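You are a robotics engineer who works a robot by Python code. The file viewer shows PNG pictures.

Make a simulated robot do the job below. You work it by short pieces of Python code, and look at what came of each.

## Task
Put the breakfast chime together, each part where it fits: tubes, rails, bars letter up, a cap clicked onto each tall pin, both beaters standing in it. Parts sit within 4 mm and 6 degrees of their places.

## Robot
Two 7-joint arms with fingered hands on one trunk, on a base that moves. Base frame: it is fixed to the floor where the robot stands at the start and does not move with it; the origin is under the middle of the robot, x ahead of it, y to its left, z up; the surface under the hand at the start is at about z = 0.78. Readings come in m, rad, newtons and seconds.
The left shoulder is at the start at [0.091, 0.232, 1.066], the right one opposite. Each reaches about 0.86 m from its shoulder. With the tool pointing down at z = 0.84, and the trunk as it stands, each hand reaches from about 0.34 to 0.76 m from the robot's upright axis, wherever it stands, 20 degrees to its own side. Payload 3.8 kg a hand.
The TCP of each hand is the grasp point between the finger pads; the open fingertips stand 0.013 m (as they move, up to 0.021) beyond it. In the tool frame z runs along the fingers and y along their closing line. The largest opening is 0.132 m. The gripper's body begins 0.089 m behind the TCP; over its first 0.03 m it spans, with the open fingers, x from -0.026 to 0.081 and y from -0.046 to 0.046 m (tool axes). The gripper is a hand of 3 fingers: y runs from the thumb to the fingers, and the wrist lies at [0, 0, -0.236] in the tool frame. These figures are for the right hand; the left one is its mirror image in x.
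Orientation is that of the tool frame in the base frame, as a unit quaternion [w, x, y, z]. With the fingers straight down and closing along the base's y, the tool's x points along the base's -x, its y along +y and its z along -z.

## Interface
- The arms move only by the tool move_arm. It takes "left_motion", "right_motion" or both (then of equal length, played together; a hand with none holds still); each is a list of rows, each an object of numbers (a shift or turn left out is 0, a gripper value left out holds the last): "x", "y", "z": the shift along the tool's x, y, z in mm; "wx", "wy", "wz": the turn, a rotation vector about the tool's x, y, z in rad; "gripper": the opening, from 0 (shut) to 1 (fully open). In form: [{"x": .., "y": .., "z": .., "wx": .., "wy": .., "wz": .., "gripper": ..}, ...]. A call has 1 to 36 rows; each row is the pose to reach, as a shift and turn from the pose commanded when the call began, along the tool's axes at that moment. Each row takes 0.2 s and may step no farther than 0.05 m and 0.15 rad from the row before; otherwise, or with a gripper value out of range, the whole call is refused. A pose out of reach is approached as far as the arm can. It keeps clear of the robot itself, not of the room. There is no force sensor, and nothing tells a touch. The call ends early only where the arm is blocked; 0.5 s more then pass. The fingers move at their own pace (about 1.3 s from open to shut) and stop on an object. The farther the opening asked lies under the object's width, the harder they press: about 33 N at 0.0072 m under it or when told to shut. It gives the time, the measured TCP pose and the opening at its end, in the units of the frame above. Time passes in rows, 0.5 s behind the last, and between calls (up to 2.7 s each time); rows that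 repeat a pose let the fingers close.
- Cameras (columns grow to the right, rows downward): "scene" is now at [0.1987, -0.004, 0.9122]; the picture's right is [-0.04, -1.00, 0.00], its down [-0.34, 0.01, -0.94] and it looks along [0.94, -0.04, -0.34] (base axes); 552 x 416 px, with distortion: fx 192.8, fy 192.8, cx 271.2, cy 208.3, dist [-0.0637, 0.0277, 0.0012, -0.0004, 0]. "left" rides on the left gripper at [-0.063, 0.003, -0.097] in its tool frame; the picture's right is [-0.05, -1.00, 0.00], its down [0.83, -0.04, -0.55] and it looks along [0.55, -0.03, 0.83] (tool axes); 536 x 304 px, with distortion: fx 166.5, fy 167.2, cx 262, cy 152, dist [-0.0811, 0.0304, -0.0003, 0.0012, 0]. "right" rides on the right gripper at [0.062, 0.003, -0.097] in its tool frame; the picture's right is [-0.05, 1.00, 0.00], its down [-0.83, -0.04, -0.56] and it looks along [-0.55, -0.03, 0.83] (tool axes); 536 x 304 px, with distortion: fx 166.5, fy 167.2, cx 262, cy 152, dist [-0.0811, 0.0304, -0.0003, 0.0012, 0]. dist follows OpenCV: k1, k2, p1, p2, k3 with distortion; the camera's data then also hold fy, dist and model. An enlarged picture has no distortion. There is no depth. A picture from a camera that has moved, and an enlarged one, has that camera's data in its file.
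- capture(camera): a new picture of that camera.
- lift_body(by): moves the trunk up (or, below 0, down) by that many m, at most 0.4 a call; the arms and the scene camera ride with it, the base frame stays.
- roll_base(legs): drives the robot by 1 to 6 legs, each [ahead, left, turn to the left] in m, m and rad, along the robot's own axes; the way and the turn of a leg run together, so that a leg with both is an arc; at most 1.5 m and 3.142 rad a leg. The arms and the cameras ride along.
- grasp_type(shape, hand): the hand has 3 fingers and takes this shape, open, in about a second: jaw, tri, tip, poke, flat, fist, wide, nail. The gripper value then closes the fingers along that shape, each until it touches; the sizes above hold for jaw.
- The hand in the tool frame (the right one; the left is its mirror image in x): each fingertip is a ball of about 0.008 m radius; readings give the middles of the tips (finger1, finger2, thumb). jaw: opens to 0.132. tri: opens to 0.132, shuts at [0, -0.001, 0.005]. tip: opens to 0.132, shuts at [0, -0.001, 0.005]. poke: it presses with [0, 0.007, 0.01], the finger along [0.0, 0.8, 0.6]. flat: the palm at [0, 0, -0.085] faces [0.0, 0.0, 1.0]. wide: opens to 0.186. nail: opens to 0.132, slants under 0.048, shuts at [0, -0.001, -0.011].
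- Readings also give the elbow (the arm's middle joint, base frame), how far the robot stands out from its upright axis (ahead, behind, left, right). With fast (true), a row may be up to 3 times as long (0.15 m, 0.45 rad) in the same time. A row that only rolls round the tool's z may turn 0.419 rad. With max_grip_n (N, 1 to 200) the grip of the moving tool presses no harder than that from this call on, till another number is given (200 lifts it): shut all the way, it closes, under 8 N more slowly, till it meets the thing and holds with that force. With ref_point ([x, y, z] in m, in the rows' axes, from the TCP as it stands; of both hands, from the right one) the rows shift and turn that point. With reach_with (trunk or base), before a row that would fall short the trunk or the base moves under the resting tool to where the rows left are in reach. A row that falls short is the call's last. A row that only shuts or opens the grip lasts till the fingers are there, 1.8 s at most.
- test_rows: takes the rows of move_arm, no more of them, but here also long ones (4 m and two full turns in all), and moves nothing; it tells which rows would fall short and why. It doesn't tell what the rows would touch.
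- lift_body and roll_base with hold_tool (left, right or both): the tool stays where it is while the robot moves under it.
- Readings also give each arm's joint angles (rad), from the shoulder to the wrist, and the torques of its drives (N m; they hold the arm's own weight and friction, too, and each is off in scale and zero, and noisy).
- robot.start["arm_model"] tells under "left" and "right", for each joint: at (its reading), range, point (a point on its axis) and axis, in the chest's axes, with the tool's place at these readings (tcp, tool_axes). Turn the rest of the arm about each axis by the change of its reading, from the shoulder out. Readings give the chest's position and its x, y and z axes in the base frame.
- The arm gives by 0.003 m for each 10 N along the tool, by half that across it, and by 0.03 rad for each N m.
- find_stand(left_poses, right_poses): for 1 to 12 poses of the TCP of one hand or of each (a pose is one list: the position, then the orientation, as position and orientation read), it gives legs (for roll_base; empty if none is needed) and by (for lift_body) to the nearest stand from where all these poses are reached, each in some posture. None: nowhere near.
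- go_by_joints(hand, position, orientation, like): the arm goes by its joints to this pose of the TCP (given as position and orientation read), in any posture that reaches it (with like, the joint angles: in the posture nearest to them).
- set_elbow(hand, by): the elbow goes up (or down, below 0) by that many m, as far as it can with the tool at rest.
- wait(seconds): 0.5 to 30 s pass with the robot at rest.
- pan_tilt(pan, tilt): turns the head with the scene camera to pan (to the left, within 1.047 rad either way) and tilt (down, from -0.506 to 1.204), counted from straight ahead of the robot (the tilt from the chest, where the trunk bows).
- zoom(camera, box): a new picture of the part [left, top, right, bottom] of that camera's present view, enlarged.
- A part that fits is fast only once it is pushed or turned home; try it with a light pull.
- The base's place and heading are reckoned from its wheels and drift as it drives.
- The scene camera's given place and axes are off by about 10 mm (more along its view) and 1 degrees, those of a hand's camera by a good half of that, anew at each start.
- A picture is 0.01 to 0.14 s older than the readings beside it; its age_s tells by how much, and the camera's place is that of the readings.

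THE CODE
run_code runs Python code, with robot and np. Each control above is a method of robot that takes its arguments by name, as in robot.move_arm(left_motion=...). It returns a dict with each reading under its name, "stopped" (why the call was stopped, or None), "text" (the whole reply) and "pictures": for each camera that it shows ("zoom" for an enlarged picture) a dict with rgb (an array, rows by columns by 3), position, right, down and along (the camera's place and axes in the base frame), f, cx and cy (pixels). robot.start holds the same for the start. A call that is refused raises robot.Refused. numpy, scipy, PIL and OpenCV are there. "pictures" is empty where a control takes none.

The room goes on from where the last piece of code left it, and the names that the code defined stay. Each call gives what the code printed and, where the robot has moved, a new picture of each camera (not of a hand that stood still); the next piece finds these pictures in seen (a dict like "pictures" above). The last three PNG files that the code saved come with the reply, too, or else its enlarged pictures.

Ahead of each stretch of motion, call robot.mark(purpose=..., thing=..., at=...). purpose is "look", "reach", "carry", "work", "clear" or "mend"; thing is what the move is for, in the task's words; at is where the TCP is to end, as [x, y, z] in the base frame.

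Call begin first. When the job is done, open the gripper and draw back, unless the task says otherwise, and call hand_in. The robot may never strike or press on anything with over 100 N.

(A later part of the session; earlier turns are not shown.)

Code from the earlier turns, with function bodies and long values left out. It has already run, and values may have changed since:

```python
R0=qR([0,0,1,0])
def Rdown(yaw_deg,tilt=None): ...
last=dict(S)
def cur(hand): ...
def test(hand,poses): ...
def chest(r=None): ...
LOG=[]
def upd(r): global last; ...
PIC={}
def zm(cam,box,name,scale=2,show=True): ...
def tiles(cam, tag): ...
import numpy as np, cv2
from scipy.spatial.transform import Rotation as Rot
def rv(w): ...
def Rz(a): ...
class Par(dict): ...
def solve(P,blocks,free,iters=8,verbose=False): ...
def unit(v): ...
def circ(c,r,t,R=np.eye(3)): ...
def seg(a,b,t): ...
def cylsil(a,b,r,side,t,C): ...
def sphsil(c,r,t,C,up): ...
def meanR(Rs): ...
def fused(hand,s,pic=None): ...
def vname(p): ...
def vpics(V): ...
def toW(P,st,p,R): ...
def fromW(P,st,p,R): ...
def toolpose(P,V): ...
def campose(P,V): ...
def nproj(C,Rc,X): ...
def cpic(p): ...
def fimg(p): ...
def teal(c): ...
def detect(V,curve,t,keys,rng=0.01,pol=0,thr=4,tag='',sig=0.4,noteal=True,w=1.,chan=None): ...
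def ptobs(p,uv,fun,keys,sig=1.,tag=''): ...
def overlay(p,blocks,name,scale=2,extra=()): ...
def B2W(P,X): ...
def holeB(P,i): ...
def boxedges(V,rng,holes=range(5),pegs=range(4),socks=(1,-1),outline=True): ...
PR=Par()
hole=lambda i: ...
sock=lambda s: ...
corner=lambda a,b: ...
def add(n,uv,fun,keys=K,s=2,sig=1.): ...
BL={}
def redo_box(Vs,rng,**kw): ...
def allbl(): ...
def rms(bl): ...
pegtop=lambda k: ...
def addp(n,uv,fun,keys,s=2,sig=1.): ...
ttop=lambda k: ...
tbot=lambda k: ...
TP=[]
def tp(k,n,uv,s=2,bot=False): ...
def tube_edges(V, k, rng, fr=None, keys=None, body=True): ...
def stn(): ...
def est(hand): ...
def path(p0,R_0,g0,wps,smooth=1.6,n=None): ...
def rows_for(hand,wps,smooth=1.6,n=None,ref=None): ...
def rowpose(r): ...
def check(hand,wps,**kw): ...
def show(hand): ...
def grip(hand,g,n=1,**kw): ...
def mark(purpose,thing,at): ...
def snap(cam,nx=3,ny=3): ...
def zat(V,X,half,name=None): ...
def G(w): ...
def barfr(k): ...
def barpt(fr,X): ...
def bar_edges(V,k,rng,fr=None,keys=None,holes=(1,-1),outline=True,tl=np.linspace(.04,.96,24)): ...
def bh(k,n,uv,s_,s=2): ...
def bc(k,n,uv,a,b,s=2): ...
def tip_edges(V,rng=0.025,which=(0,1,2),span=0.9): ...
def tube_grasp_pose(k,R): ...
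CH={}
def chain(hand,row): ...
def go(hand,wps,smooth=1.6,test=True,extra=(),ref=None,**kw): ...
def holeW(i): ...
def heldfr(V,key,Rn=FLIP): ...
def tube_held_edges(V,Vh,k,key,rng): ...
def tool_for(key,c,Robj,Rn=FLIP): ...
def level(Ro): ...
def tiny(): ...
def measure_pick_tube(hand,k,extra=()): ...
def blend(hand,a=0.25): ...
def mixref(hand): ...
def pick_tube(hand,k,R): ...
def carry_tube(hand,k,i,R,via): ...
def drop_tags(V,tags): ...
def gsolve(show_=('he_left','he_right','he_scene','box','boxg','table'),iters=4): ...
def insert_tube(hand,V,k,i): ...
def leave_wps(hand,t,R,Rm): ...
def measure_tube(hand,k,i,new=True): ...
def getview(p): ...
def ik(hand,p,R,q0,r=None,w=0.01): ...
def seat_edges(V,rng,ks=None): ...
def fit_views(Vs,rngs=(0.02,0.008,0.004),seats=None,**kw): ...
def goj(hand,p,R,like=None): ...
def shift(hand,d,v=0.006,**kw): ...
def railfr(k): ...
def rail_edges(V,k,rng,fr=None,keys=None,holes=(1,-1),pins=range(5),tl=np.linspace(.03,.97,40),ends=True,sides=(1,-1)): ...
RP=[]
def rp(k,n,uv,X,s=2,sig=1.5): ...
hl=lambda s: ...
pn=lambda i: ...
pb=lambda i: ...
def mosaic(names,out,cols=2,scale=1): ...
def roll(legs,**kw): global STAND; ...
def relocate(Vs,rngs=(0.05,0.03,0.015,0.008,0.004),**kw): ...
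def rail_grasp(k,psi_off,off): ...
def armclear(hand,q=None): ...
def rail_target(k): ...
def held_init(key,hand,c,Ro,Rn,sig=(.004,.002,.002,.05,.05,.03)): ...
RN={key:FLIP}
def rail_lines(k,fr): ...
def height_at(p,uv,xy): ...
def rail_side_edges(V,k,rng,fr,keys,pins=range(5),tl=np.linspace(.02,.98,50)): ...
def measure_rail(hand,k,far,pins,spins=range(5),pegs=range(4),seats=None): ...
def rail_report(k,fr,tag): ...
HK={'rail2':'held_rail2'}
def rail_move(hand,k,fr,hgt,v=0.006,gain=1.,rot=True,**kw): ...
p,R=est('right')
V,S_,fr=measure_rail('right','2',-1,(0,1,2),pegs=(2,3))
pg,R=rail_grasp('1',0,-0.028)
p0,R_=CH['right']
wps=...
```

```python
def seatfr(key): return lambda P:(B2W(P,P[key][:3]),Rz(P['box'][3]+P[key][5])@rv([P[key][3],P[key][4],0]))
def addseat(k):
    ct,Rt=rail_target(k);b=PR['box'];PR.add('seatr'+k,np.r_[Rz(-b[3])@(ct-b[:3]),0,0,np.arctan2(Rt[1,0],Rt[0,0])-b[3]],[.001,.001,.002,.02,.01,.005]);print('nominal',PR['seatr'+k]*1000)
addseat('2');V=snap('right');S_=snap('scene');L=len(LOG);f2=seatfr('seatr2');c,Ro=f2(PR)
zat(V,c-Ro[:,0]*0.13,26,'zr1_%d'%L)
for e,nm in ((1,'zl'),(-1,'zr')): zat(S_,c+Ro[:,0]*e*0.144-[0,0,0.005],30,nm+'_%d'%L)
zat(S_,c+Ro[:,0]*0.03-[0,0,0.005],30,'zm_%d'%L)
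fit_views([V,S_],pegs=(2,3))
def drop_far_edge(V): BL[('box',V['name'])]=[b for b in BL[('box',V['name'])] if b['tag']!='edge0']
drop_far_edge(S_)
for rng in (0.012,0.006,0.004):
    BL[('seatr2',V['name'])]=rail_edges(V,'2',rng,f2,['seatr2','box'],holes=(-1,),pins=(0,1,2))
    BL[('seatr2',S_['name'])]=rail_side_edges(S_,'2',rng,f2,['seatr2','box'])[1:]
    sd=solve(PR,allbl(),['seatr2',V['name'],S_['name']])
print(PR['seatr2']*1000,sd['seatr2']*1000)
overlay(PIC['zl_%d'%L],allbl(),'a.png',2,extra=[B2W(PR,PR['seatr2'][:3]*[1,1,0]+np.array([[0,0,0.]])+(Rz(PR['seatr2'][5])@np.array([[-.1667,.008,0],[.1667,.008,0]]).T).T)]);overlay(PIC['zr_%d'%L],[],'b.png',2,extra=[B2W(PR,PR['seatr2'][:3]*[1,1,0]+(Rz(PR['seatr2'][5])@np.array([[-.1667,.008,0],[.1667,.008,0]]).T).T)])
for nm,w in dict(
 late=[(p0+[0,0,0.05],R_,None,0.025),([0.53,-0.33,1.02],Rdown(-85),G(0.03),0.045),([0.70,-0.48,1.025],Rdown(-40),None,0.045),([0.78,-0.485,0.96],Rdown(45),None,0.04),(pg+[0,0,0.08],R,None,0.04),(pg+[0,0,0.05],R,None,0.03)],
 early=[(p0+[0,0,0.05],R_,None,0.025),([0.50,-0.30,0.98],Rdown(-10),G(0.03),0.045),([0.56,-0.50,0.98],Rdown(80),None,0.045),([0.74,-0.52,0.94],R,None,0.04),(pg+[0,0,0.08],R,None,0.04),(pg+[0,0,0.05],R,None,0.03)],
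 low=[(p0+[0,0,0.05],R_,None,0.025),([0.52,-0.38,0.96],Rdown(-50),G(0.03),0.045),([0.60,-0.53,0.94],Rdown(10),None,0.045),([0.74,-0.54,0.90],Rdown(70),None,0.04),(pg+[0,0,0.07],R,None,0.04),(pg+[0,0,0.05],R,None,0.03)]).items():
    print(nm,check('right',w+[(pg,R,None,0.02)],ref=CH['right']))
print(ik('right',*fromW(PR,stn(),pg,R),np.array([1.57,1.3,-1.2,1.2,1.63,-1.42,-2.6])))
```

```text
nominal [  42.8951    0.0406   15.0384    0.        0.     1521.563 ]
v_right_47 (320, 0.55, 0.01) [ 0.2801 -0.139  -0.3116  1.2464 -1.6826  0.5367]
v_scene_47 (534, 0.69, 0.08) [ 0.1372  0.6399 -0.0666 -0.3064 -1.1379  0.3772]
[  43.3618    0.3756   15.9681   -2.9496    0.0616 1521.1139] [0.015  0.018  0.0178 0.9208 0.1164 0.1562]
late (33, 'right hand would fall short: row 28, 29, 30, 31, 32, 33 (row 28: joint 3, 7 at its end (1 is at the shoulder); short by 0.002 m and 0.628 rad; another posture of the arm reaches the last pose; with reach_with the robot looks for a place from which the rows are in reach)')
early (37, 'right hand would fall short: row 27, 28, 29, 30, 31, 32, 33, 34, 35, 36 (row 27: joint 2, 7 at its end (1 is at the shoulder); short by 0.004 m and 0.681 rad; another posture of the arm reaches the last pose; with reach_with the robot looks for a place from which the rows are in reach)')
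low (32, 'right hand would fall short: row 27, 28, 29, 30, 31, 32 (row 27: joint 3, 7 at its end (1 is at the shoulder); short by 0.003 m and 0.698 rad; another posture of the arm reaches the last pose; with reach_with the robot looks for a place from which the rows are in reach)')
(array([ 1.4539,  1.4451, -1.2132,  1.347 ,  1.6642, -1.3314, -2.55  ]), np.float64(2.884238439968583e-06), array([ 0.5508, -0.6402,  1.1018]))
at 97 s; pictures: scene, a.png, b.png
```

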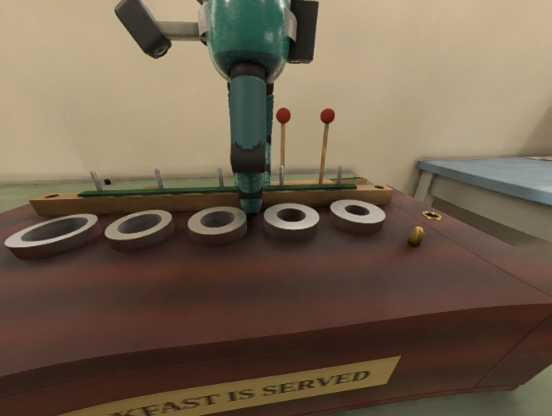

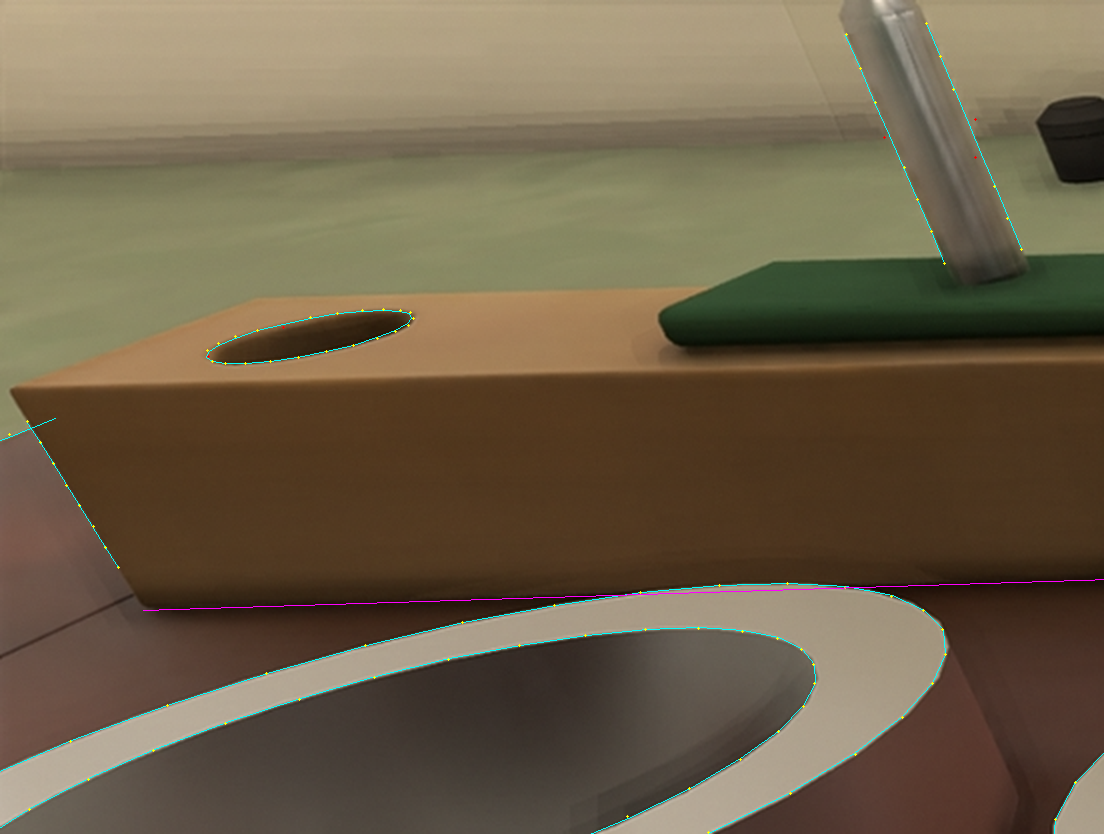

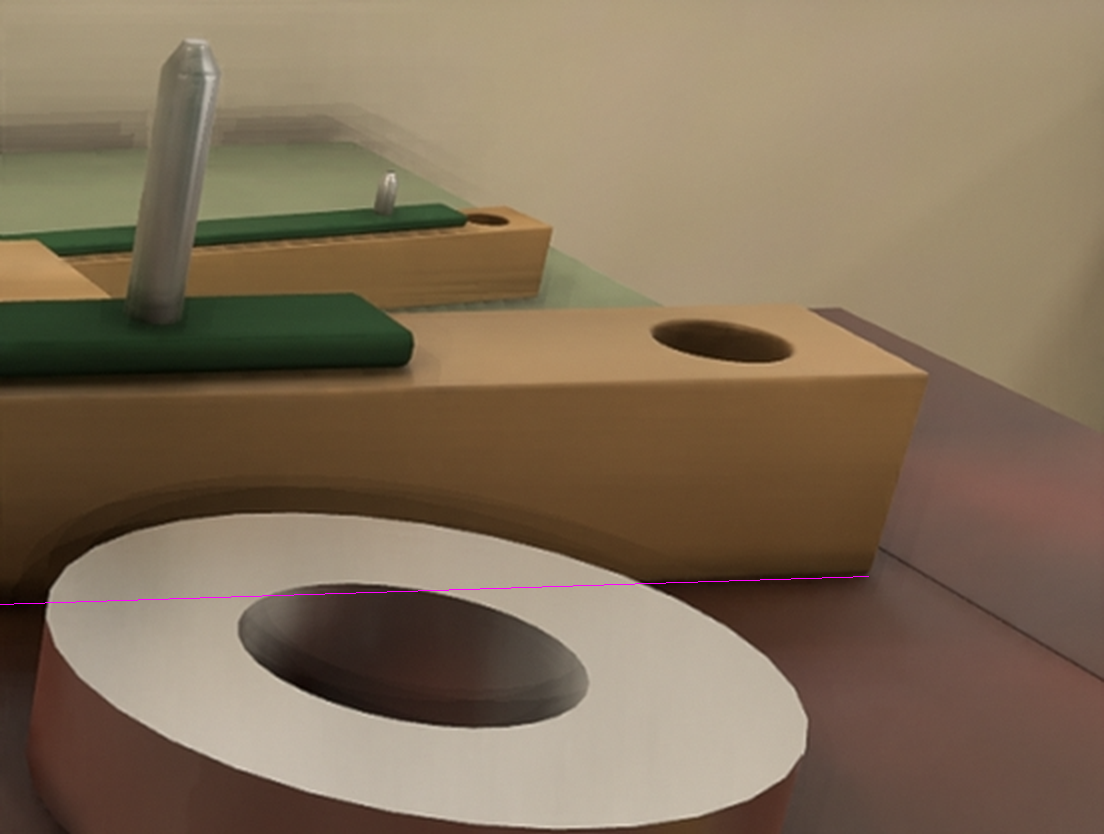

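```python
PR['railw'][1]=0.016;PR.prior['railw'][0][1]=0.016;PR.prior['railw'][1][1]=1e-5
for k_ in list(BL):
    if k_[0] in('rail1','rail2'): BL[k_]=[b for b in BL[k_] if not (b['tag']=='side' and b['w']<0.5*min(1,12/max(len(b['o']),1)))]
TP=[b for b in TP]
sd=gsolve(('he_left','he_right','he_scene','box','boxg','table','railw','railg1','railg2','rail1','stand2','seatr2'),iters=5)
for k_ in [k for k in BL if k[0]=='box' and int(k[1].split('_')[-1])>=38]: print(k_,rms(BL[k_]),PR[k_[1]]*1000)
for yaw in (40,60,70,80,88):
    Ry=Rdown(yaw)
    w=[(p0+[0,0,0.05],R_,None,0.025),([0.53,-0.33,1.02],Rdown(-50),G(0.03),0.045),([0.66,-0.47,1.025],Rdown(min(yaw,30)),None,0.045),([0.775,-0.485,0.98],Ry,None,0.04),(pg+[0,0,0.11],Ry,None,0.04),(pg,Ry,None,0.03)]
    print(yaw,check('right',w,ref=CH['right']))
print(test('right',[fromW(PR,stn(),pg+[0,0,0.2],Rdown(0)),fromW(PR,stn(),pg+[0,0,0.05],R),fromW(PR,stn(),pg,R)]))
tiny()
```

```text
he_left [ 8.3714 -0.835  -1.7055  0.879   4.289  -1.3375] [0.2198 0.2129 0.3549 0.5753 0.5654 1.0957]
he_right [ 1.9404 -2.8189  4.3438  3.5565  1.7721 -8.2686] [0.2058 0.1697 0.3011 0.5808 0.5662 1.0735]
he_scene [-6.9613 -6.511  -0.9352 -2.0585 -8.5151 -3.0088] [0.301  0.3583 0.3076 0.4012 0.7001 0.4885]
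box [ 438.2402 -227.9372  880.3198  -26.8803] [0.2157 0.2221 0.3331 0.6672]
boxg [ 56.125  205.4081  85.1252 188.3857   7.1127   5.       1.0442  -0.0419] [0.0337 0.1211 0.0505 0.1125 0.0126 2.     0.017  0.012 ]
table [780.1107] [0.3542]
railw [ 7.9736 15.9753  4.7002  2.6733  1.9759  6.    ] [0.009  0.0095 0.0099 1.9088 0.0045 2.    ]
railg1 [149.129  138.2679  56.1223  12.087 ] [0.1017 0.0951 0.0387 3.9976]
railg2 [167.0699 156.2852  56.1878  21.8128] [0.1002 0.0958 0.0339 3.53  ]
rail1 [ 793.343  -457.3978 1645.251 ] [0.3454 0.3401 0.7699]
stand2 [ 1.4942  2.0934 -5.6269] [0.3303 0.4024 0.682 ]
seatr2 [  43.4943    0.3305   15.9743   -0.6889    0.1165 1521.3564] [0.0359 0.0264 0.024  1.0568 0.1259 0.1646]
took 38.3
('box', 'v_right_38') (517, 0.24, 0.02) [-0.1913  0.2141 -0.3906 -1.0062  1.1679  0.2652]
('box', 'v_scene_38') (569, 0.21, 0.03) [ 0.0233  0.3172 -0.0026 -0.1627 -0.0034  0.3627]
('box', 'v_right_43') (324, 0.36, 0.04) [ 0.3645 -0.0254  0.5107  0.0882  0.8246 -0.025 ]
('box', 'v_scene_43') (547, 0.29, 0.05) [ 0.0934  0.2383 -0.0966 -0.0239 -0.7245  0.6981]
('box', 'v_right_44') (319, 0.38, 0.04) [-0.5423 -0.8083 -0.549   0.0171 -0.2106  0.6207]
('box', 'v_scene_44') (506, 0.31, 0.05) [ 0.0572  0.3344 -0.0589 -0.0557 -0.6362  0.619 ]
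('box', 'v_right_45') (319, 0.38, 0.02) [-0.5195 -0.17    0.223   0.1306  0.1176  0.58  ]
('box', 'v_scene_45') (526, 0.3, 0.07) [ 0.1275  0.2968 -0.0015 -0.0022  0.009   0.5181]
('box', 'v_right_47') (320, 0.36, 0.01) [ 0.5193  0.3222 -0.8436  1.2497 -0.3757  0.1449]
('box', 'v_scene_47') (486, 0.53, 0.01) [ 0.0213  0.3427 -0.0402 -0.2572 -0.8245  0.3822]
40 (29, 'every row is in reach')
60 (30, 'every row is in reach')
70 (31, 'every row is in reach')
80 (32, 'every row is in reach')
88 (33, 'right hand would fall short: row 27, 28, 29, 30, 31, 32, 33 (row 27: joint 3, 7 at its end (1 is at the shoulder); short by 0.003 m and 0.716 rad; another posture of the arm reaches the last pose; with reach_with the robot looks for a place from which the rows are in reach)')
right hand would fall short: row 2, 3 (row 2: joint 3, 7 at its end (1 is at the shoulder); short by 0.017 m and 0.524 rad; another posture of the arm reaches the last pose; with reach_with the robot looks for a place from which the rows are in reach)
right fingertips at the last pose, as now bent (base frame): [[0.78, -0.494, 0.791], [0.778, -0.47, 0.792], [0.817, -0.479, 0.793]]
at 97 s; pictures: scene, t.png
```

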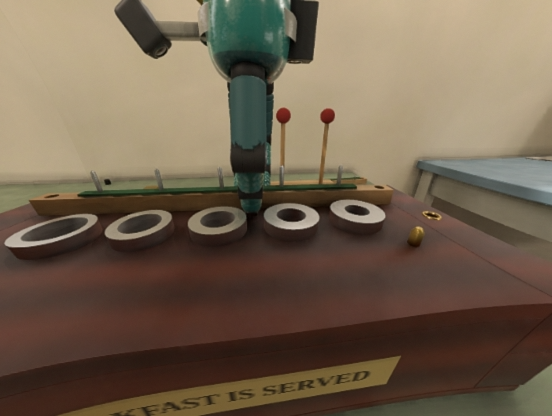

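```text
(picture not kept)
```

```python
_rows_for=rows_for
def rows_for(hand,wps,smooth=1.6,n=None,ref=None):
    rows,ps=_rows_for(hand,wps,smooth,n,ref);prev=np.zeros(3)
    for r in rows:
        w=np.array([r['wx'],r['wy'],r['wz']]);a=np.linalg.norm(w)
        if a>1.5:
            w2=w*(a-2*np.pi)/a
            if np.linalg.norm(w2-prev)<np.linalg.norm(w-prev): w=w2
        r['wx'],r['wy'],r['wz']=[float(v) for v in w];prev=w
    return rows,ps
blend('right',0.6)
def rail_grasp(k,psi_off,off):
    c,Rr=railfr(k)(PR);R=Rdown(np.degrees(PR['rail'+k][2])+psi_off)
    p=c+Rr@[off,0,0]+R@[0,0.0005,0];p[2]=PR['table'][0]+0.016;return p,R
pg,R=rail_grasp('1',0,-0.028);p0,R_=CH['right']
wps=[(p0+[0,0,0.05],R_,None,0.025),([0.53,-0.33,1.02],Rdown(-50),G(0.03),0.045),([0.66,-0.48,1.025],Rdown(30),None,0.045),([0.775,-0.488,0.97],Rdown(80),None,0.04),(pg+[0,0,0.11],R,None,0.04),(pg+[0,0,0.05],R,None,0.03)]
print(check('right',wps+[(pg,R,None,0.02)],ref=CH['right']))
rows,_=rows_for('right',wps,ref=CH['right']);W=np.array([[r['wx'],r['wy'],r['wz']] for r in rows]);print(np.linalg.norm(np.diff(W,axis=0),axis=1).max(),W[-1])
mark('reach','rail with the short pins',pg)
go('right',wps,ref=CH['right']);armclear('right')
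V=snap('right');zat(V,pg,50,'zr')
for rng in (0.02,0.008,0.004):
    BL[('rail1',V['name'])]=rail_edges(V,'1',rng)
    solve(PR,allbl()+RP,[V['name'],'rail1','railg1'])
print(PR[V['name']]*1000,PR['rail1'],PR['railg1']);overlay(PIC['zr'],allbl(),'a.png',1)
```

```text
est-chain mm [0.7242 1.2342 0.4262] deg [ 0.0184  0.1071 -0.2098]
(33, 'every row is in reach')
0.13047009227554127 [ 0.0341  0.0558 -3.2931]
right t 103.5 p [ 796.7065 -484.1182  848.2132] rpy [-0.19 -0.09 94.15] open 0.028 tips [[0.0122, 0.0224, 0.0059], [-0.0121, 0.0229, 0.0056], [0.0, -0.0238, 0.0036]] q [1.445, 1.463, -1.066, 1.361, 1.637, -1.47, -2.541] tq [11.05, 10.12, 6.48, -0.09, 0.01, 0.01, -0.02]
  miss mm [1.7793 1.2392 2.1025]
elbow [ 0.5456 -0.6464  1.1125] mid [ 0.6382 -0.6104  1.1051] wrist [ 0.7957 -0.4847  1.0854] to beaters [0.195 0.242]
[-0.8476  0.4922 -0.1244  0.796   0.0813  0.745 ] [ 0.7934 -0.4574  1.6452] [0.1491 0.1383 0.0561 0.012 ]
at 104 s; pictures: scene, right, a.png
```

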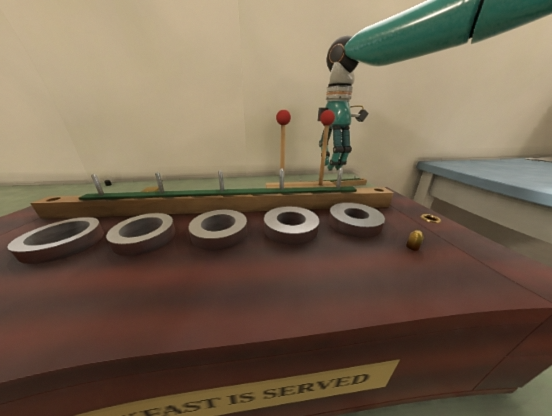

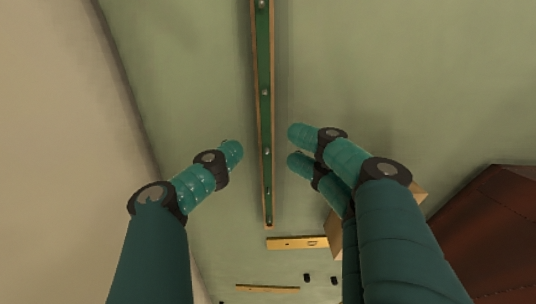

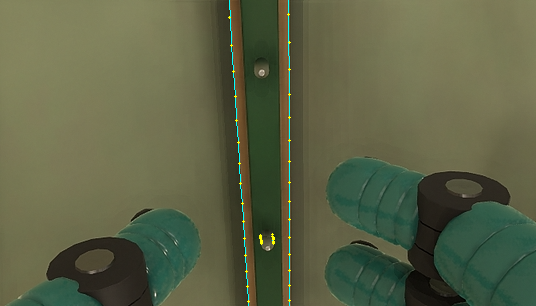

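```python
pg,R=rail_grasp('1',0,-0.028);blend('right',0.5)
go('right',[(pg+[0,0,0.02],R,G(0.028),0.02),(pg,R,None,0.012)],ref=mixref('right'))
grip('right',0,max_grip_n=22)
assert 0.008<last['right_opening']<0.016
def basepose():
    cp,cR=chest();cp,cR=toW(PR,stn(),cp,cR);hd=np.arctan2(-cR[0,1],cR[1,1]);return np.r_[cp[:2]-0.0345*np.array([np.cos(hd),np.sin(hd)]),hd]
def asif(st,p,R):
    b=basepose();dR=Rz(b[2]-np.radians(st[2]));return np.r_[b[:2],0]+dR@(np.array(p)-[st[0],st[1],0]),dR@R
def tst(hand,st,seq):
    p0,R0_=est(hand);wps=[(*asif(st,p,Rdown(y)),None,0.12) for p,y in seq]
    return check(hand,wps)[1][:230]
def leg_to(st):
    b=basepose();th=np.radians(st[2])-b[2];d=Rz(-b[2])[:2,:2]@(np.array(st[:2])-b[:2])
    Vm=np.eye(2) if abs(th)<1e-4 else np.array([[np.sin(th),-(1-np.cos(th))],[1-np.cos(th),np.sin(th)]])/th
    return [*[float(v) for v in np.linalg.solve(Vm,d)],float(th)]
print(basepose())
for st in [(0.08,-0.12,-15),(0.07,-0.13,-15)]:
    print(st,leg_to(st))
    print(' rail',tst('right',st,[([0.52,-0.35,1.01],92),([0.395,-0.256,0.95],91),([0.395,-0.256,0.896],91)]))
    for k,i in zip('AEGCD',(4,2,3,0,1)):
        b=PR['bar'+k];print(' ',k,tst('left',st,[(b[:3]+[0,0,0.15],np.degrees(b[3])),(b[:3]+[0,0,0.008],np.degrees(b[3])),(b[:3]+[0,0,0.17],0),(holeW(i)+[0,0,0.08],-2),(holeW(i)+[0,0,0.028],-2)]))
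    print(' beater',tst('right',st,[([0.6,-0.4,1.04],0),([0.661,-0.404,1.0],0),([0.661,-0.404,0.94],0),([0.661,-0.404,1.03],0),([0.433,-0.416,1.08],0),([0.433,-0.416,1.0],0)]))
tiny()
```

```text
est-chain mm [1.1035 1.281  2.1547] deg [ 0.1811 -0.1616 -0.0513]
right t 104.9 p [ 794.5212 -485.2862  795.6392] rpy [-0.21 -0.1  94.13] open 0.0272 tips [[0.0122, 0.0224, 0.0059], [-0.0108, 0.0216, 0.006], [0.0001, -0.0232, 0.0037]] q [1.358, 1.421, -1.079, 1.346, 1.606, -1.368, -2.541] tq [11.2, 11.18, 6.07, -0.16, -0.02, 0.0, 0.02]
  miss mm [-0.4125  0.068  -0.4714]
right t 106.2 p [ 794.5204 -485.2884  795.589 ] rpy [-0.24 -0.06 94.13] open 0.0121 tips [[0.0121, 0.0137, 0.0053], [-0.0114, 0.0133, 0.005], [0.0001, -0.0143, 0.0048]] q [1.358, 1.421, -1.079, 1.346, 1.606, -1.368, -2.541] tq [11.44, 10.75, 6.68, -0.08, 0.0, 0.0, 0.0]
[ 0.1085 -0.2811  0.421 ]
(0.08, -0.12, -15) [-0.01590264903577837, 0.16605182873845417, -0.682796701147312]
 rail every row is in reach
  A every row is in reach
  E every row is in reach
  G every row is in reach
  C every row is in reach
  D every row is in reach
 beater every row is in reach
(0.07, -0.13, -15) [-0.026878099391216787, 0.1566979946379463, -0.682796701147312]
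 rail every row is in reach
  A every row is in reach
  E every row is in reach
  G every row is in reach
  C every row is in reach
  D every row is in reach
 beater every row is in reach
at 106 s; pictures: scene, right, t.png
```

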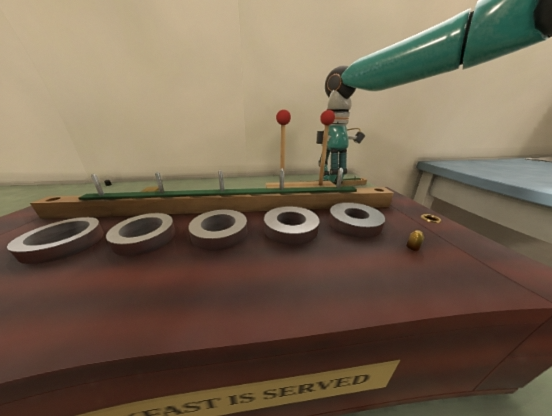

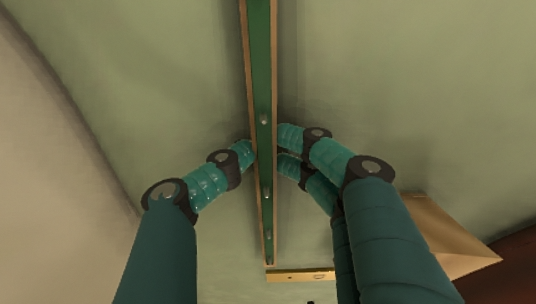

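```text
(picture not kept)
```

```python
p0,R_=CH['right'];ct,Rt=rail_target('1');mark('carry','rail with the short pins',ct+[0,-0.028,0])
go('right',[(p0+[0,0,0.03],R_,None,0.015),(p0+[-0.005,0,0.19],R_,None,0.04),([0.755,-0.465,1.03],R_,None,0.04),([0.52,-0.32,1.025],Rdown(92),None,0.04)],ref=CH['right'])
assert last['right_opening']>0.008
roll([leg_to((0.075,-0.125,-15))],hold_tool='right')
r=upd(robot.pan_tilt(pan=-0.2,tilt=0.45));show('right');print(basepose())
```

```text
right t 110.1 p [ 520.3759 -321.8421 1022.9298] rpy [-0.12  0.3  92.13] open 0.0122 tips [[0.0121, 0.0137, 0.0053], [-0.0114, 0.0133, 0.005], [-0.0002, -0.0137, 0.0029]] q [1.929, 1.428, -0.916, 2.257, 2.035, -1.782, -1.395] tq [9.51, 3.38, 5.49, -2.42, 0.14, 0.09, -0.03]
  miss mm [ 0.3759 -1.8421 -2.0702]
[0.0745, -0.1266, -0.26] [0.542, 0.28, 0.59, 0.407]
right t 117.3 p [ 521.3001 -323.2726 1023.2091] rpy [ 0.12  0.11 91.8 ] open 0.0122 tips [[0.012, 0.012, 0.0047], [-0.0114, 0.0133, 0.005], [-0.0002, -0.0137, 0.0029]] q [2.016, 0.866, -1.018, 1.679, 1.765, -1.874, -2.126] tq [15.35, 4.74, 6.73, -0.54, 0.02, 0.0, -0.02]
[ 0.0745 -0.1261 -0.264 ]
at 117 s; pictures: scene, right, left
```

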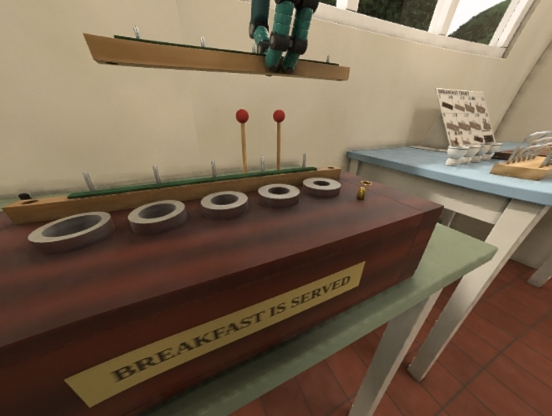

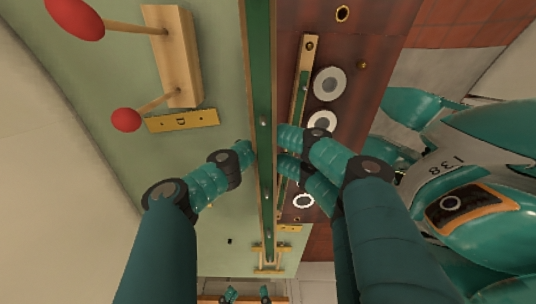

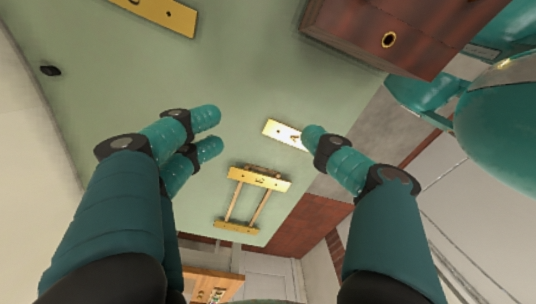

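```python
zm('scene',[425,82,517,152],'card',scale=3)
V=snap('right');S_=snap('scene');Vl=snap('left')
_be=boxedges
def rails_placed(V,rng,ks):
    bl=[]
    for k in ks:
        f_=seatfr('seatr'+k)
        bl+=(rail_side_edges(V,k,rng,f_,['seatr'+k,'box'],pins=PINS[k])[1:] if V['cam']=='scene' else rail_edges(V,k,rng,f_,['seatr'+k,'box'],pins=PINS[k]))
    return bl
PINS={'1':range(5),'2':range(5)};RAILS=['2']
def boxedges(V,rng,holes=(),pegs=(),socks=(1,-1),outline=True,rails=None):
    pegs=[p for p in pegs if not(('2' in RAILS and p<2) or ('1' in RAILS and p>=2))]
    bl=_be(V,rng,holes=holes,pegs=pegs,socks=socks,outline=outline)
    if V['cam']=='scene': bl=[b for b in bl if b['tag']!='edge0']
    return bl+rails_placed(V,rng,RAILS if rails is None else rails)
relocate([V,S_],pegs=(2,3))
```

```text
v_right_53 (492, 0.32, 0.12) [-0.2131  0.2385  0.6383  0.4916  0.6152  0.371 ]
v_scene_53 (633, 0.23, 0.03) [ 0.2088 -0.2465  0.1583 -0.0446  0.5196 -0.2211]
stand3 [ 0.6014  0.4524 -2.0318]
at 117 s; pictures: card.png
```

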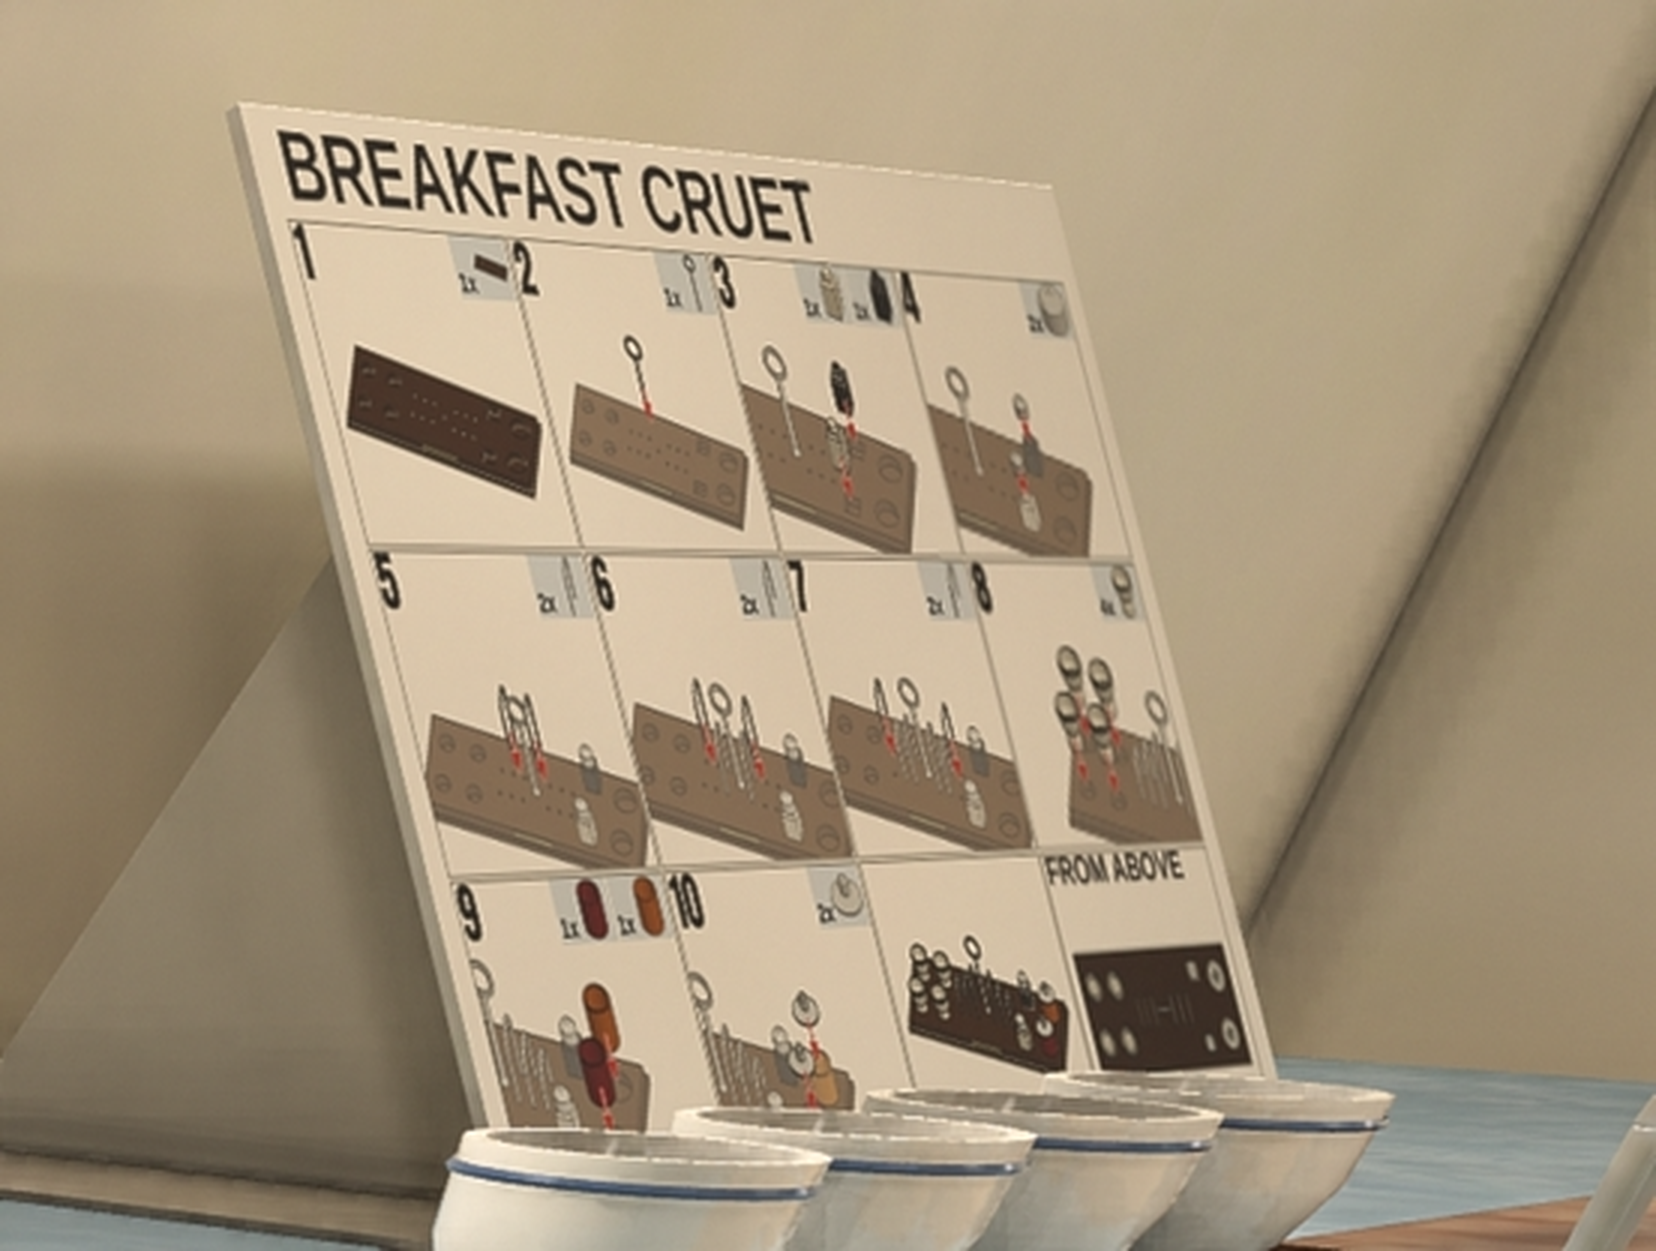

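```python
key='held_rail1';RN[key]=np.diag([-1.,1,-1]);HK['rail1']=key
PR.add(key,[-0.028,-0.0003,0.0003,0,0.02,0],(.003,.002,.002,.05,.05,.03))
fr=heldfr(V,key,RN[key]);keys=[key]+V['keys'];c,Ro=fr(PR)
zat(V,c+Ro[:,0]*0.12,26,'zr1');zat(V,c+Ro[:,0]*0.0,40,'zr2')
for rng in (0.025,0.015,0.008,0.004):
    BL[(key,V['name'])]=rail_edges(V,'1',rng,fr,keys,holes=(1,),pins=(2,3,4))
    BL[(key,S_['name'])]=rail_side_edges(S_,'1',rng,fr,keys,pins=())
    solve(PR,BL[(key,V['name'])]+BL[(key,S_['name'])],[key])
print(PR[key]*1000,rms(BL[(key,V['name'])]),rms(BL[(key,S_['name'])]));overlay(PIC['zr1'],allbl(),'a.png',1);overlay(S_['full'],allbl(),'b.png',2)
ct,Rt=rail_target('1');p1,R1=tool_for(key,ct+[0,0,0.022],Rt,RN[key]);print(p1,Rot.from_matrix(R1@R0.T).as_euler('xyz',degrees=True))
wps=[(p1+[0.025,-0.012,0.07],R1,None,0.04),(p1+[0,0,0.03],R1,None,0.03),(p1,R1,None,0.015)]
print(check('right',wps+[(p1-[0,0,0.024],R1,None,0.01)]))
```

```text
[-27.2644  -0.4973  -1.0691  31.3258  21.5644  -7.1604] (122, 0.4, 0.04) (66, 0.33, 0.02)
[ 0.3951 -0.2542  0.9167] [ 1.7995 -1.2289 90.8086]
(11, 'every row is in reach')
at 117 s; pictures: scene, a.png, b.png
```

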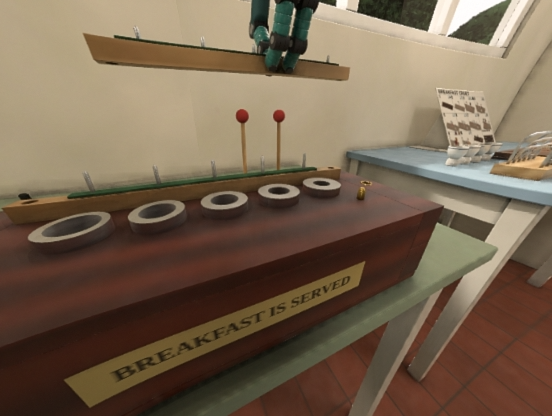

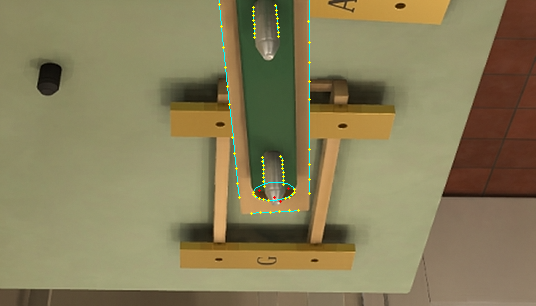

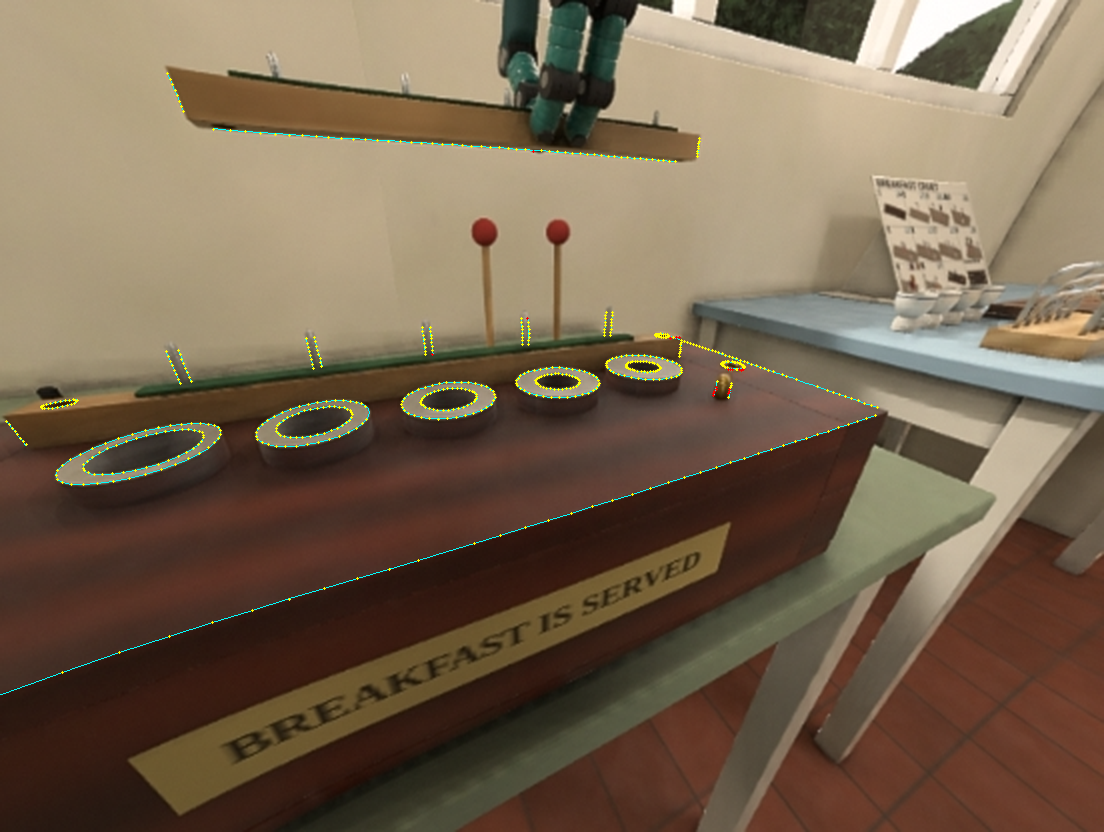

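```python
r=upd(robot.pan_tilt(pan=0.08,tilt=0.45))
S_=snap('scene');fit_views([S_],pegs=(2,3))
for pk_ in (2,3): zat(S_,B2W(PR,[*PR['pegs'][2*pk_:2*pk_+2],0.006]),30,'peg%d'%pk_)
fit_views([S_],rngs=(0.004,),pegs=(2,3))
go('right',wps)
V,S_,fr=measure_rail('right','1',1,(2,3,4),pegs=(2,3));blend('right')
```

```text
v_scene_54 (714, 0.28, 0.04) [ 0.2663 -0.3999  0.0964 -0.087   0.2009  0.2069]
v_scene_54 (710, 0.36, 0.04) [ 0.2834 -0.4463 -0.0015 -0.1414 -0.3831  0.4152]
right t 120.6 p [ 394.4829 -253.9891  916.7189] rpy [ 1.86 -1.17 91.1 ] open 0.0122 tips [[0.012, 0.012, 0.0047], [-0.0114, 0.0133, 0.005], [-0.0002, -0.0137, 0.0029]] q [1.957, 0.853, -1.21, 2.203, 1.744, -1.576, -1.632] tq [12.85, 3.7, 6.41, -0.77, -0.01, 0.05, 0.01]
  miss mm [-0.6523  0.2232  0.0612]
v_right_55 (456, 0.34, 0.05) [-0.7679 -0.2035  0.2786 -0.1655  0.6664 -0.4443]
v_scene_55 (293, 1.18, 0.28) [ 0.2588 -0.574   0.2823  0.2692  1.7477  0.1567]
hand only left hole [-1.8085 -0.546  21.8418] right hole [-0.329  -0.5066 23.2267] rot deg [-0.2876  0.0257  0.3065]
both left hole [-1.6149 -0.1248 21.7831] right hole [-0.2858 -0.0874 23.5338] rot deg [-0.3517 -0.4626  0.2769]
[-27.2477  -0.5492  -1.274   40.901   27.1071  -7.6824] (134, 0.47, 0.04) (150, 1.12, 0.23)
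  est-chain mm [-1.0236  0.0098  0.4768] deg [-0.0458  0.0926  0.2475]
at 121 s; pictures: scene, right, a.png, b.png, c.png
```

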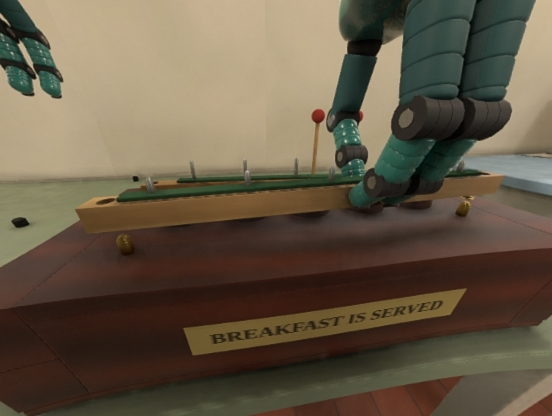

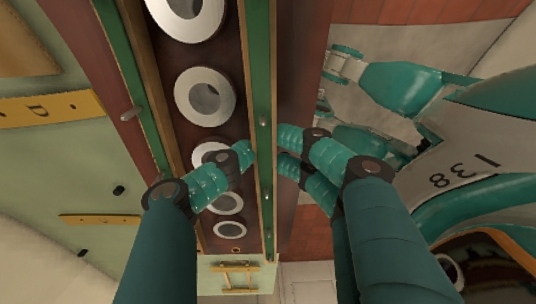

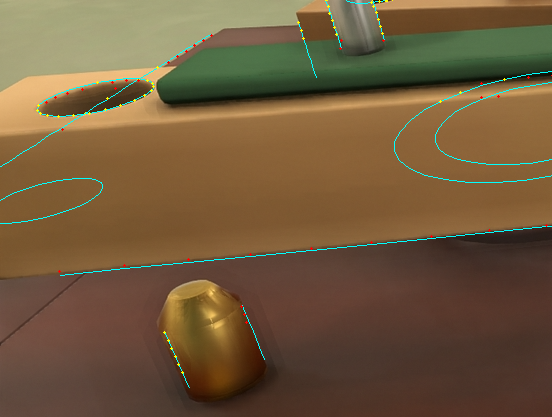

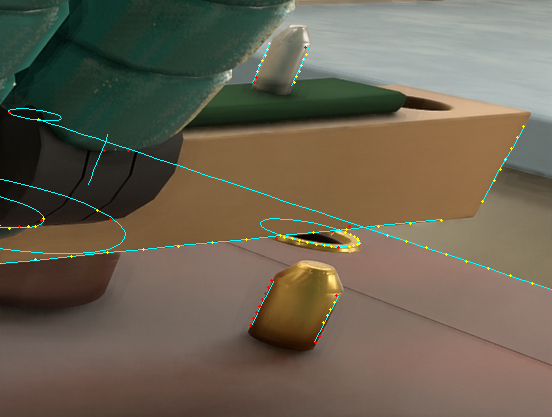

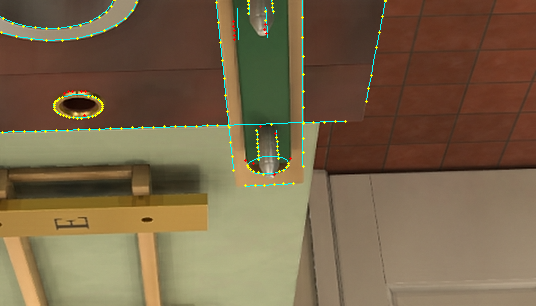

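```python
OCC={}   # name -> (frame(P), lo, hi)
def hidden(C,X):
    out=np.zeros(len(X),bool);D=X-C;Ln=np.linalg.norm(D,axis=1)
    for nm,(fr_,lo,hi) in OCC.items():
        c,R=fr_(PR);o=R.T@(C-c);d=D@R;d=np.where(abs(d)<1e-9,1e-9,d)
        t0=(np.array(lo)-o)/d;t1=(np.array(hi)-o)/d;tn=np.minimum(t0,t1).max(1);tf=np.maximum(t0,t1).min(1)
        out|=(tf>tn)&(tn>0)&(tn<1-0.004/Ln)&((np.minimum(tf,1)-tn)*Ln>0.0003)
    return out
_det=detect
def detect(V,curve,t,keys,*a,**kw):
    C,_=campose(PR,V);t2=t[~hidden(C,curve(PR,t,C))]
    if len(t2)==0: return dict(f=lambda P:np.zeros(0),keys=V['keys']+list(keys),o=np.zeros((0,6)),V=V,curve=curve,t=t[:2]*0+t[0],tag=kw.get('tag',''),w=1)
    return _det(V,curve,t2,keys,*a,**kw)
def occ_rail(k,fr_):
    g=PR['railg'+k];OCC['rail'+k]=(fr_,[-g[0],-0.008,-0.016],[g[0],0.008,0]);OCC['felt'+k]=(fr_,[-0.13,-0.0055,0],[0.13,0.0055,0.003])
occ_rail('2',seatfr('seatr2'))
def measure_rail(hand,k,far,pins,spins=range(5),pegs=range(4),seats=None,reuse=None):
    if reuse: V,S_=reuse;key=HK['rail'+k]
    else:
        V=snap(hand);S_=snap('scene');key='held_rail%s_%d'%(k,len(LOG));prev=HK['rail'+k];PR.add(key,PR[prev],(.001,.0005,.001,.02,.01,.01));HK['rail'+k]=key
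    fr=heldfr(V,key,RN['held_rail'+k]);keys=[key]+V['keys'];c,Ro=fr(PR);g=PR['railg'+k];L=len(LOG);occ_rail(k,fr)
    if not reuse:
        zat(V,c+Ro[:,0]*far*0.13,26,'zr1_%d'%L);zat(V,c+Ro[:,0]*far*0.02,40,'zr2_%d'%L)
        for e,nm in ((1,'zl'),(-1,'zr')): zat(S_,c+Ro[:,0]*e*(g[1]-0.005)-[0,0,0.015],45,nm+'_%d'%L)
    fit_views([V,S_],pegs=pegs,seats=seats,rngs=(0.012,0.006,0.004))
    for rng in (0.012,0.006,0.004):
        BL[(key,V['name'])]=rail_edges(V,k,rng,fr,keys,holes=(),pins=pins);solve(PR,BL[(key,V['name'])],[key])
    rail_report(k,fr,'hand only')
    for rng in (0.012,0.006,0.004):
        BL[(key,S_['name'])]=rail_side_edges(S_,k,rng,fr,keys,pins=spins);solve(PR,allbl(),[key,V['name'],S_['name']])
    rail_report(k,fr,'both');print(PR[key]*1000,rms(BL[(key,V['name'])]),rms(BL[(key,S_['name'])]))
    overlay(PIC['zl_%d'%L],allbl(),'a.png',1);overlay(PIC['zr_%d'%L],allbl(),'b.png',1)
    return V,S_,fr
V,S_,fr=measure_rail('right','1',1,(2,3,4),pegs=(2,3),spins=(0,2,3,4),reuse=(V,S_))
rail_move('right','1',fr,0.0155,gain=0.9)
V,S_,fr=measure_rail('right','1',1,(2,3,4),pegs=(2,3),spins=(0,2,3,4))
```

```text
v_right_55 (446, 0.31, 0.04) [-0.7605 -0.1952  0.2777 -0.1675  0.6987 -0.5729]
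v_scene_55 (188, 0.41, 0.13) [ 0.2893 -0.4861 -0.0595  0.1257 -0.4876  0.229 ]
hand only left hole [-1.7626 -0.7331 21.8772] right hole [-0.3251 -0.6954 23.1476] rot deg [-0.2634  0.0069  0.2979]
both left hole [-1.4811 -0.036  21.7352] right hole [-0.2012  0.0005 23.5256] rot deg [-0.3552 -0.6635  0.2674]
[-27.3261  -0.5737  -1.2595  44.5541  27.3037  -7.6142] (120, 0.6, 0.02) (148, 1.04, 0.22)
right t 121.6 p [ 396.2153 -254.52    908.6692] rpy [ 2.24 -1.27 90.49] open 0.0122 tips [[0.012, 0.012, 0.0047], [-0.0114, 0.0133, 0.005], [-0.0002, -0.0137, 0.0029]] q [1.944, 0.853, -1.236, 2.197, 1.728, -1.553, -1.635] tq [13.33, 3.51, 6.44, -0.27, 0.06, 0.04, 0.02]
  miss mm [ 1.3636 -0.2838 -1.2019]
v_right_56 (436, 0.35, 0.04) [-0.5929 -0.036   0.6699  1.2583 -0.4722  1.0094]
v_scene_56 (224, 0.65, 0.05) [ 0.2921 -0.4549  0.2719  0.511   1.3145 -0.1386]
hand only left hole [ 0.9923 -0.7246 13.9997] right hole [-0.0788 -0.7449 14.6551] rot deg [-0.1402  0.2228 -0.2222]
both left hole [ 1.1502 -0.3525 13.8805] right hole [-0.0014 -0.374  14.5999] rot deg [-0.1448 -0.2205 -0.2383]
[-27.3801  -0.573   -1.046   42.1908  26.3734  -7.3388] (120, 0.42, 0.01) (162, 1.28, 0.28)
at 122 s; pictures: scene, right, a.png, b.png
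```

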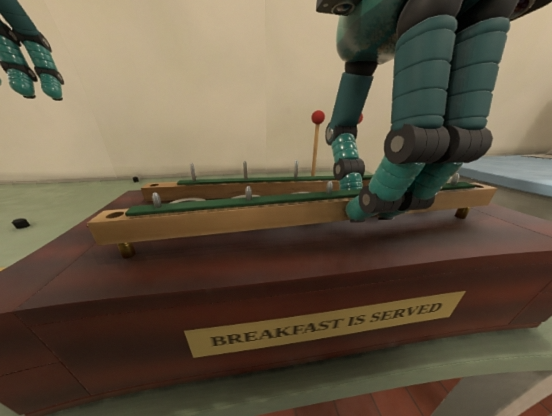

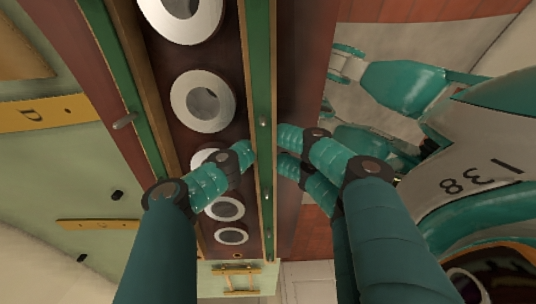

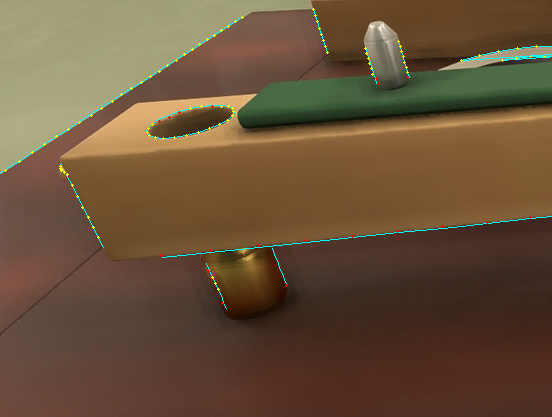

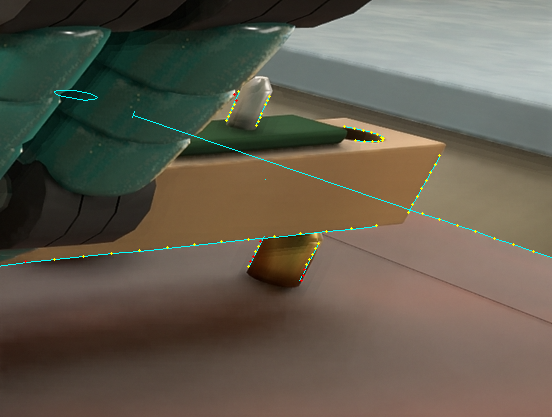

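```python
p,R=est('right');R2=Rz(0.0015)@R
go('right',[(p+[-0.0004,0.0003,-0.003],R2,None,0.003),(p+[-0.0005,0.0003,-0.0152],R2,None,0.005)])
RAILS=['2'];V,S_,fr=measure_rail('right','1',1,(2,3,4),pegs=(),spins=(0,1,3,4))
```

```text
right t 123.1 p [ 395.7722 -253.8403  894.7894] rpy [ 2.17 -1.36 90.53] open 0.0122 tips [[0.012, 0.012, 0.0047], [-0.0114, 0.0133, 0.005], [-0.0002, -0.0137, 0.0029]] q [1.92, 0.845, -1.255, 2.203, 1.689, -1.539, -1.63] tq [12.89, 3.44, 6.31, -0.47, 0.03, 0.11, -0.07]
  miss mm [0.8267 0.5074 1.1244]
v_right_57 (415, 0.46, 0.05) [-1.0506  0.2163  0.5698 -0.006  -0.4729  0.323 ]
v_scene_57 (466, 0.29, 0.05) [ 0.2223 -0.4308  0.1342  0.1806  0.5391  0.3107]
hand only left hole [-0.6068  0.0066  0.2995] right hole [-0.4308  0.0117  1.1237] rot deg [-0.1758  0.2279  0.0361]
both left hole [-0.4877  0.786   0.0383] right hole [-0.3674  0.79    0.9158] rot deg [-0.1795 -0.1051  0.0251]
[-27.5282  -0.4829  -0.8479  39.5773  26.8252 -11.8173] (119, 0.38, 0.01) (140, 1.33, 0.36)
at 123 s; pictures: scene, right, a.png, b.png
```

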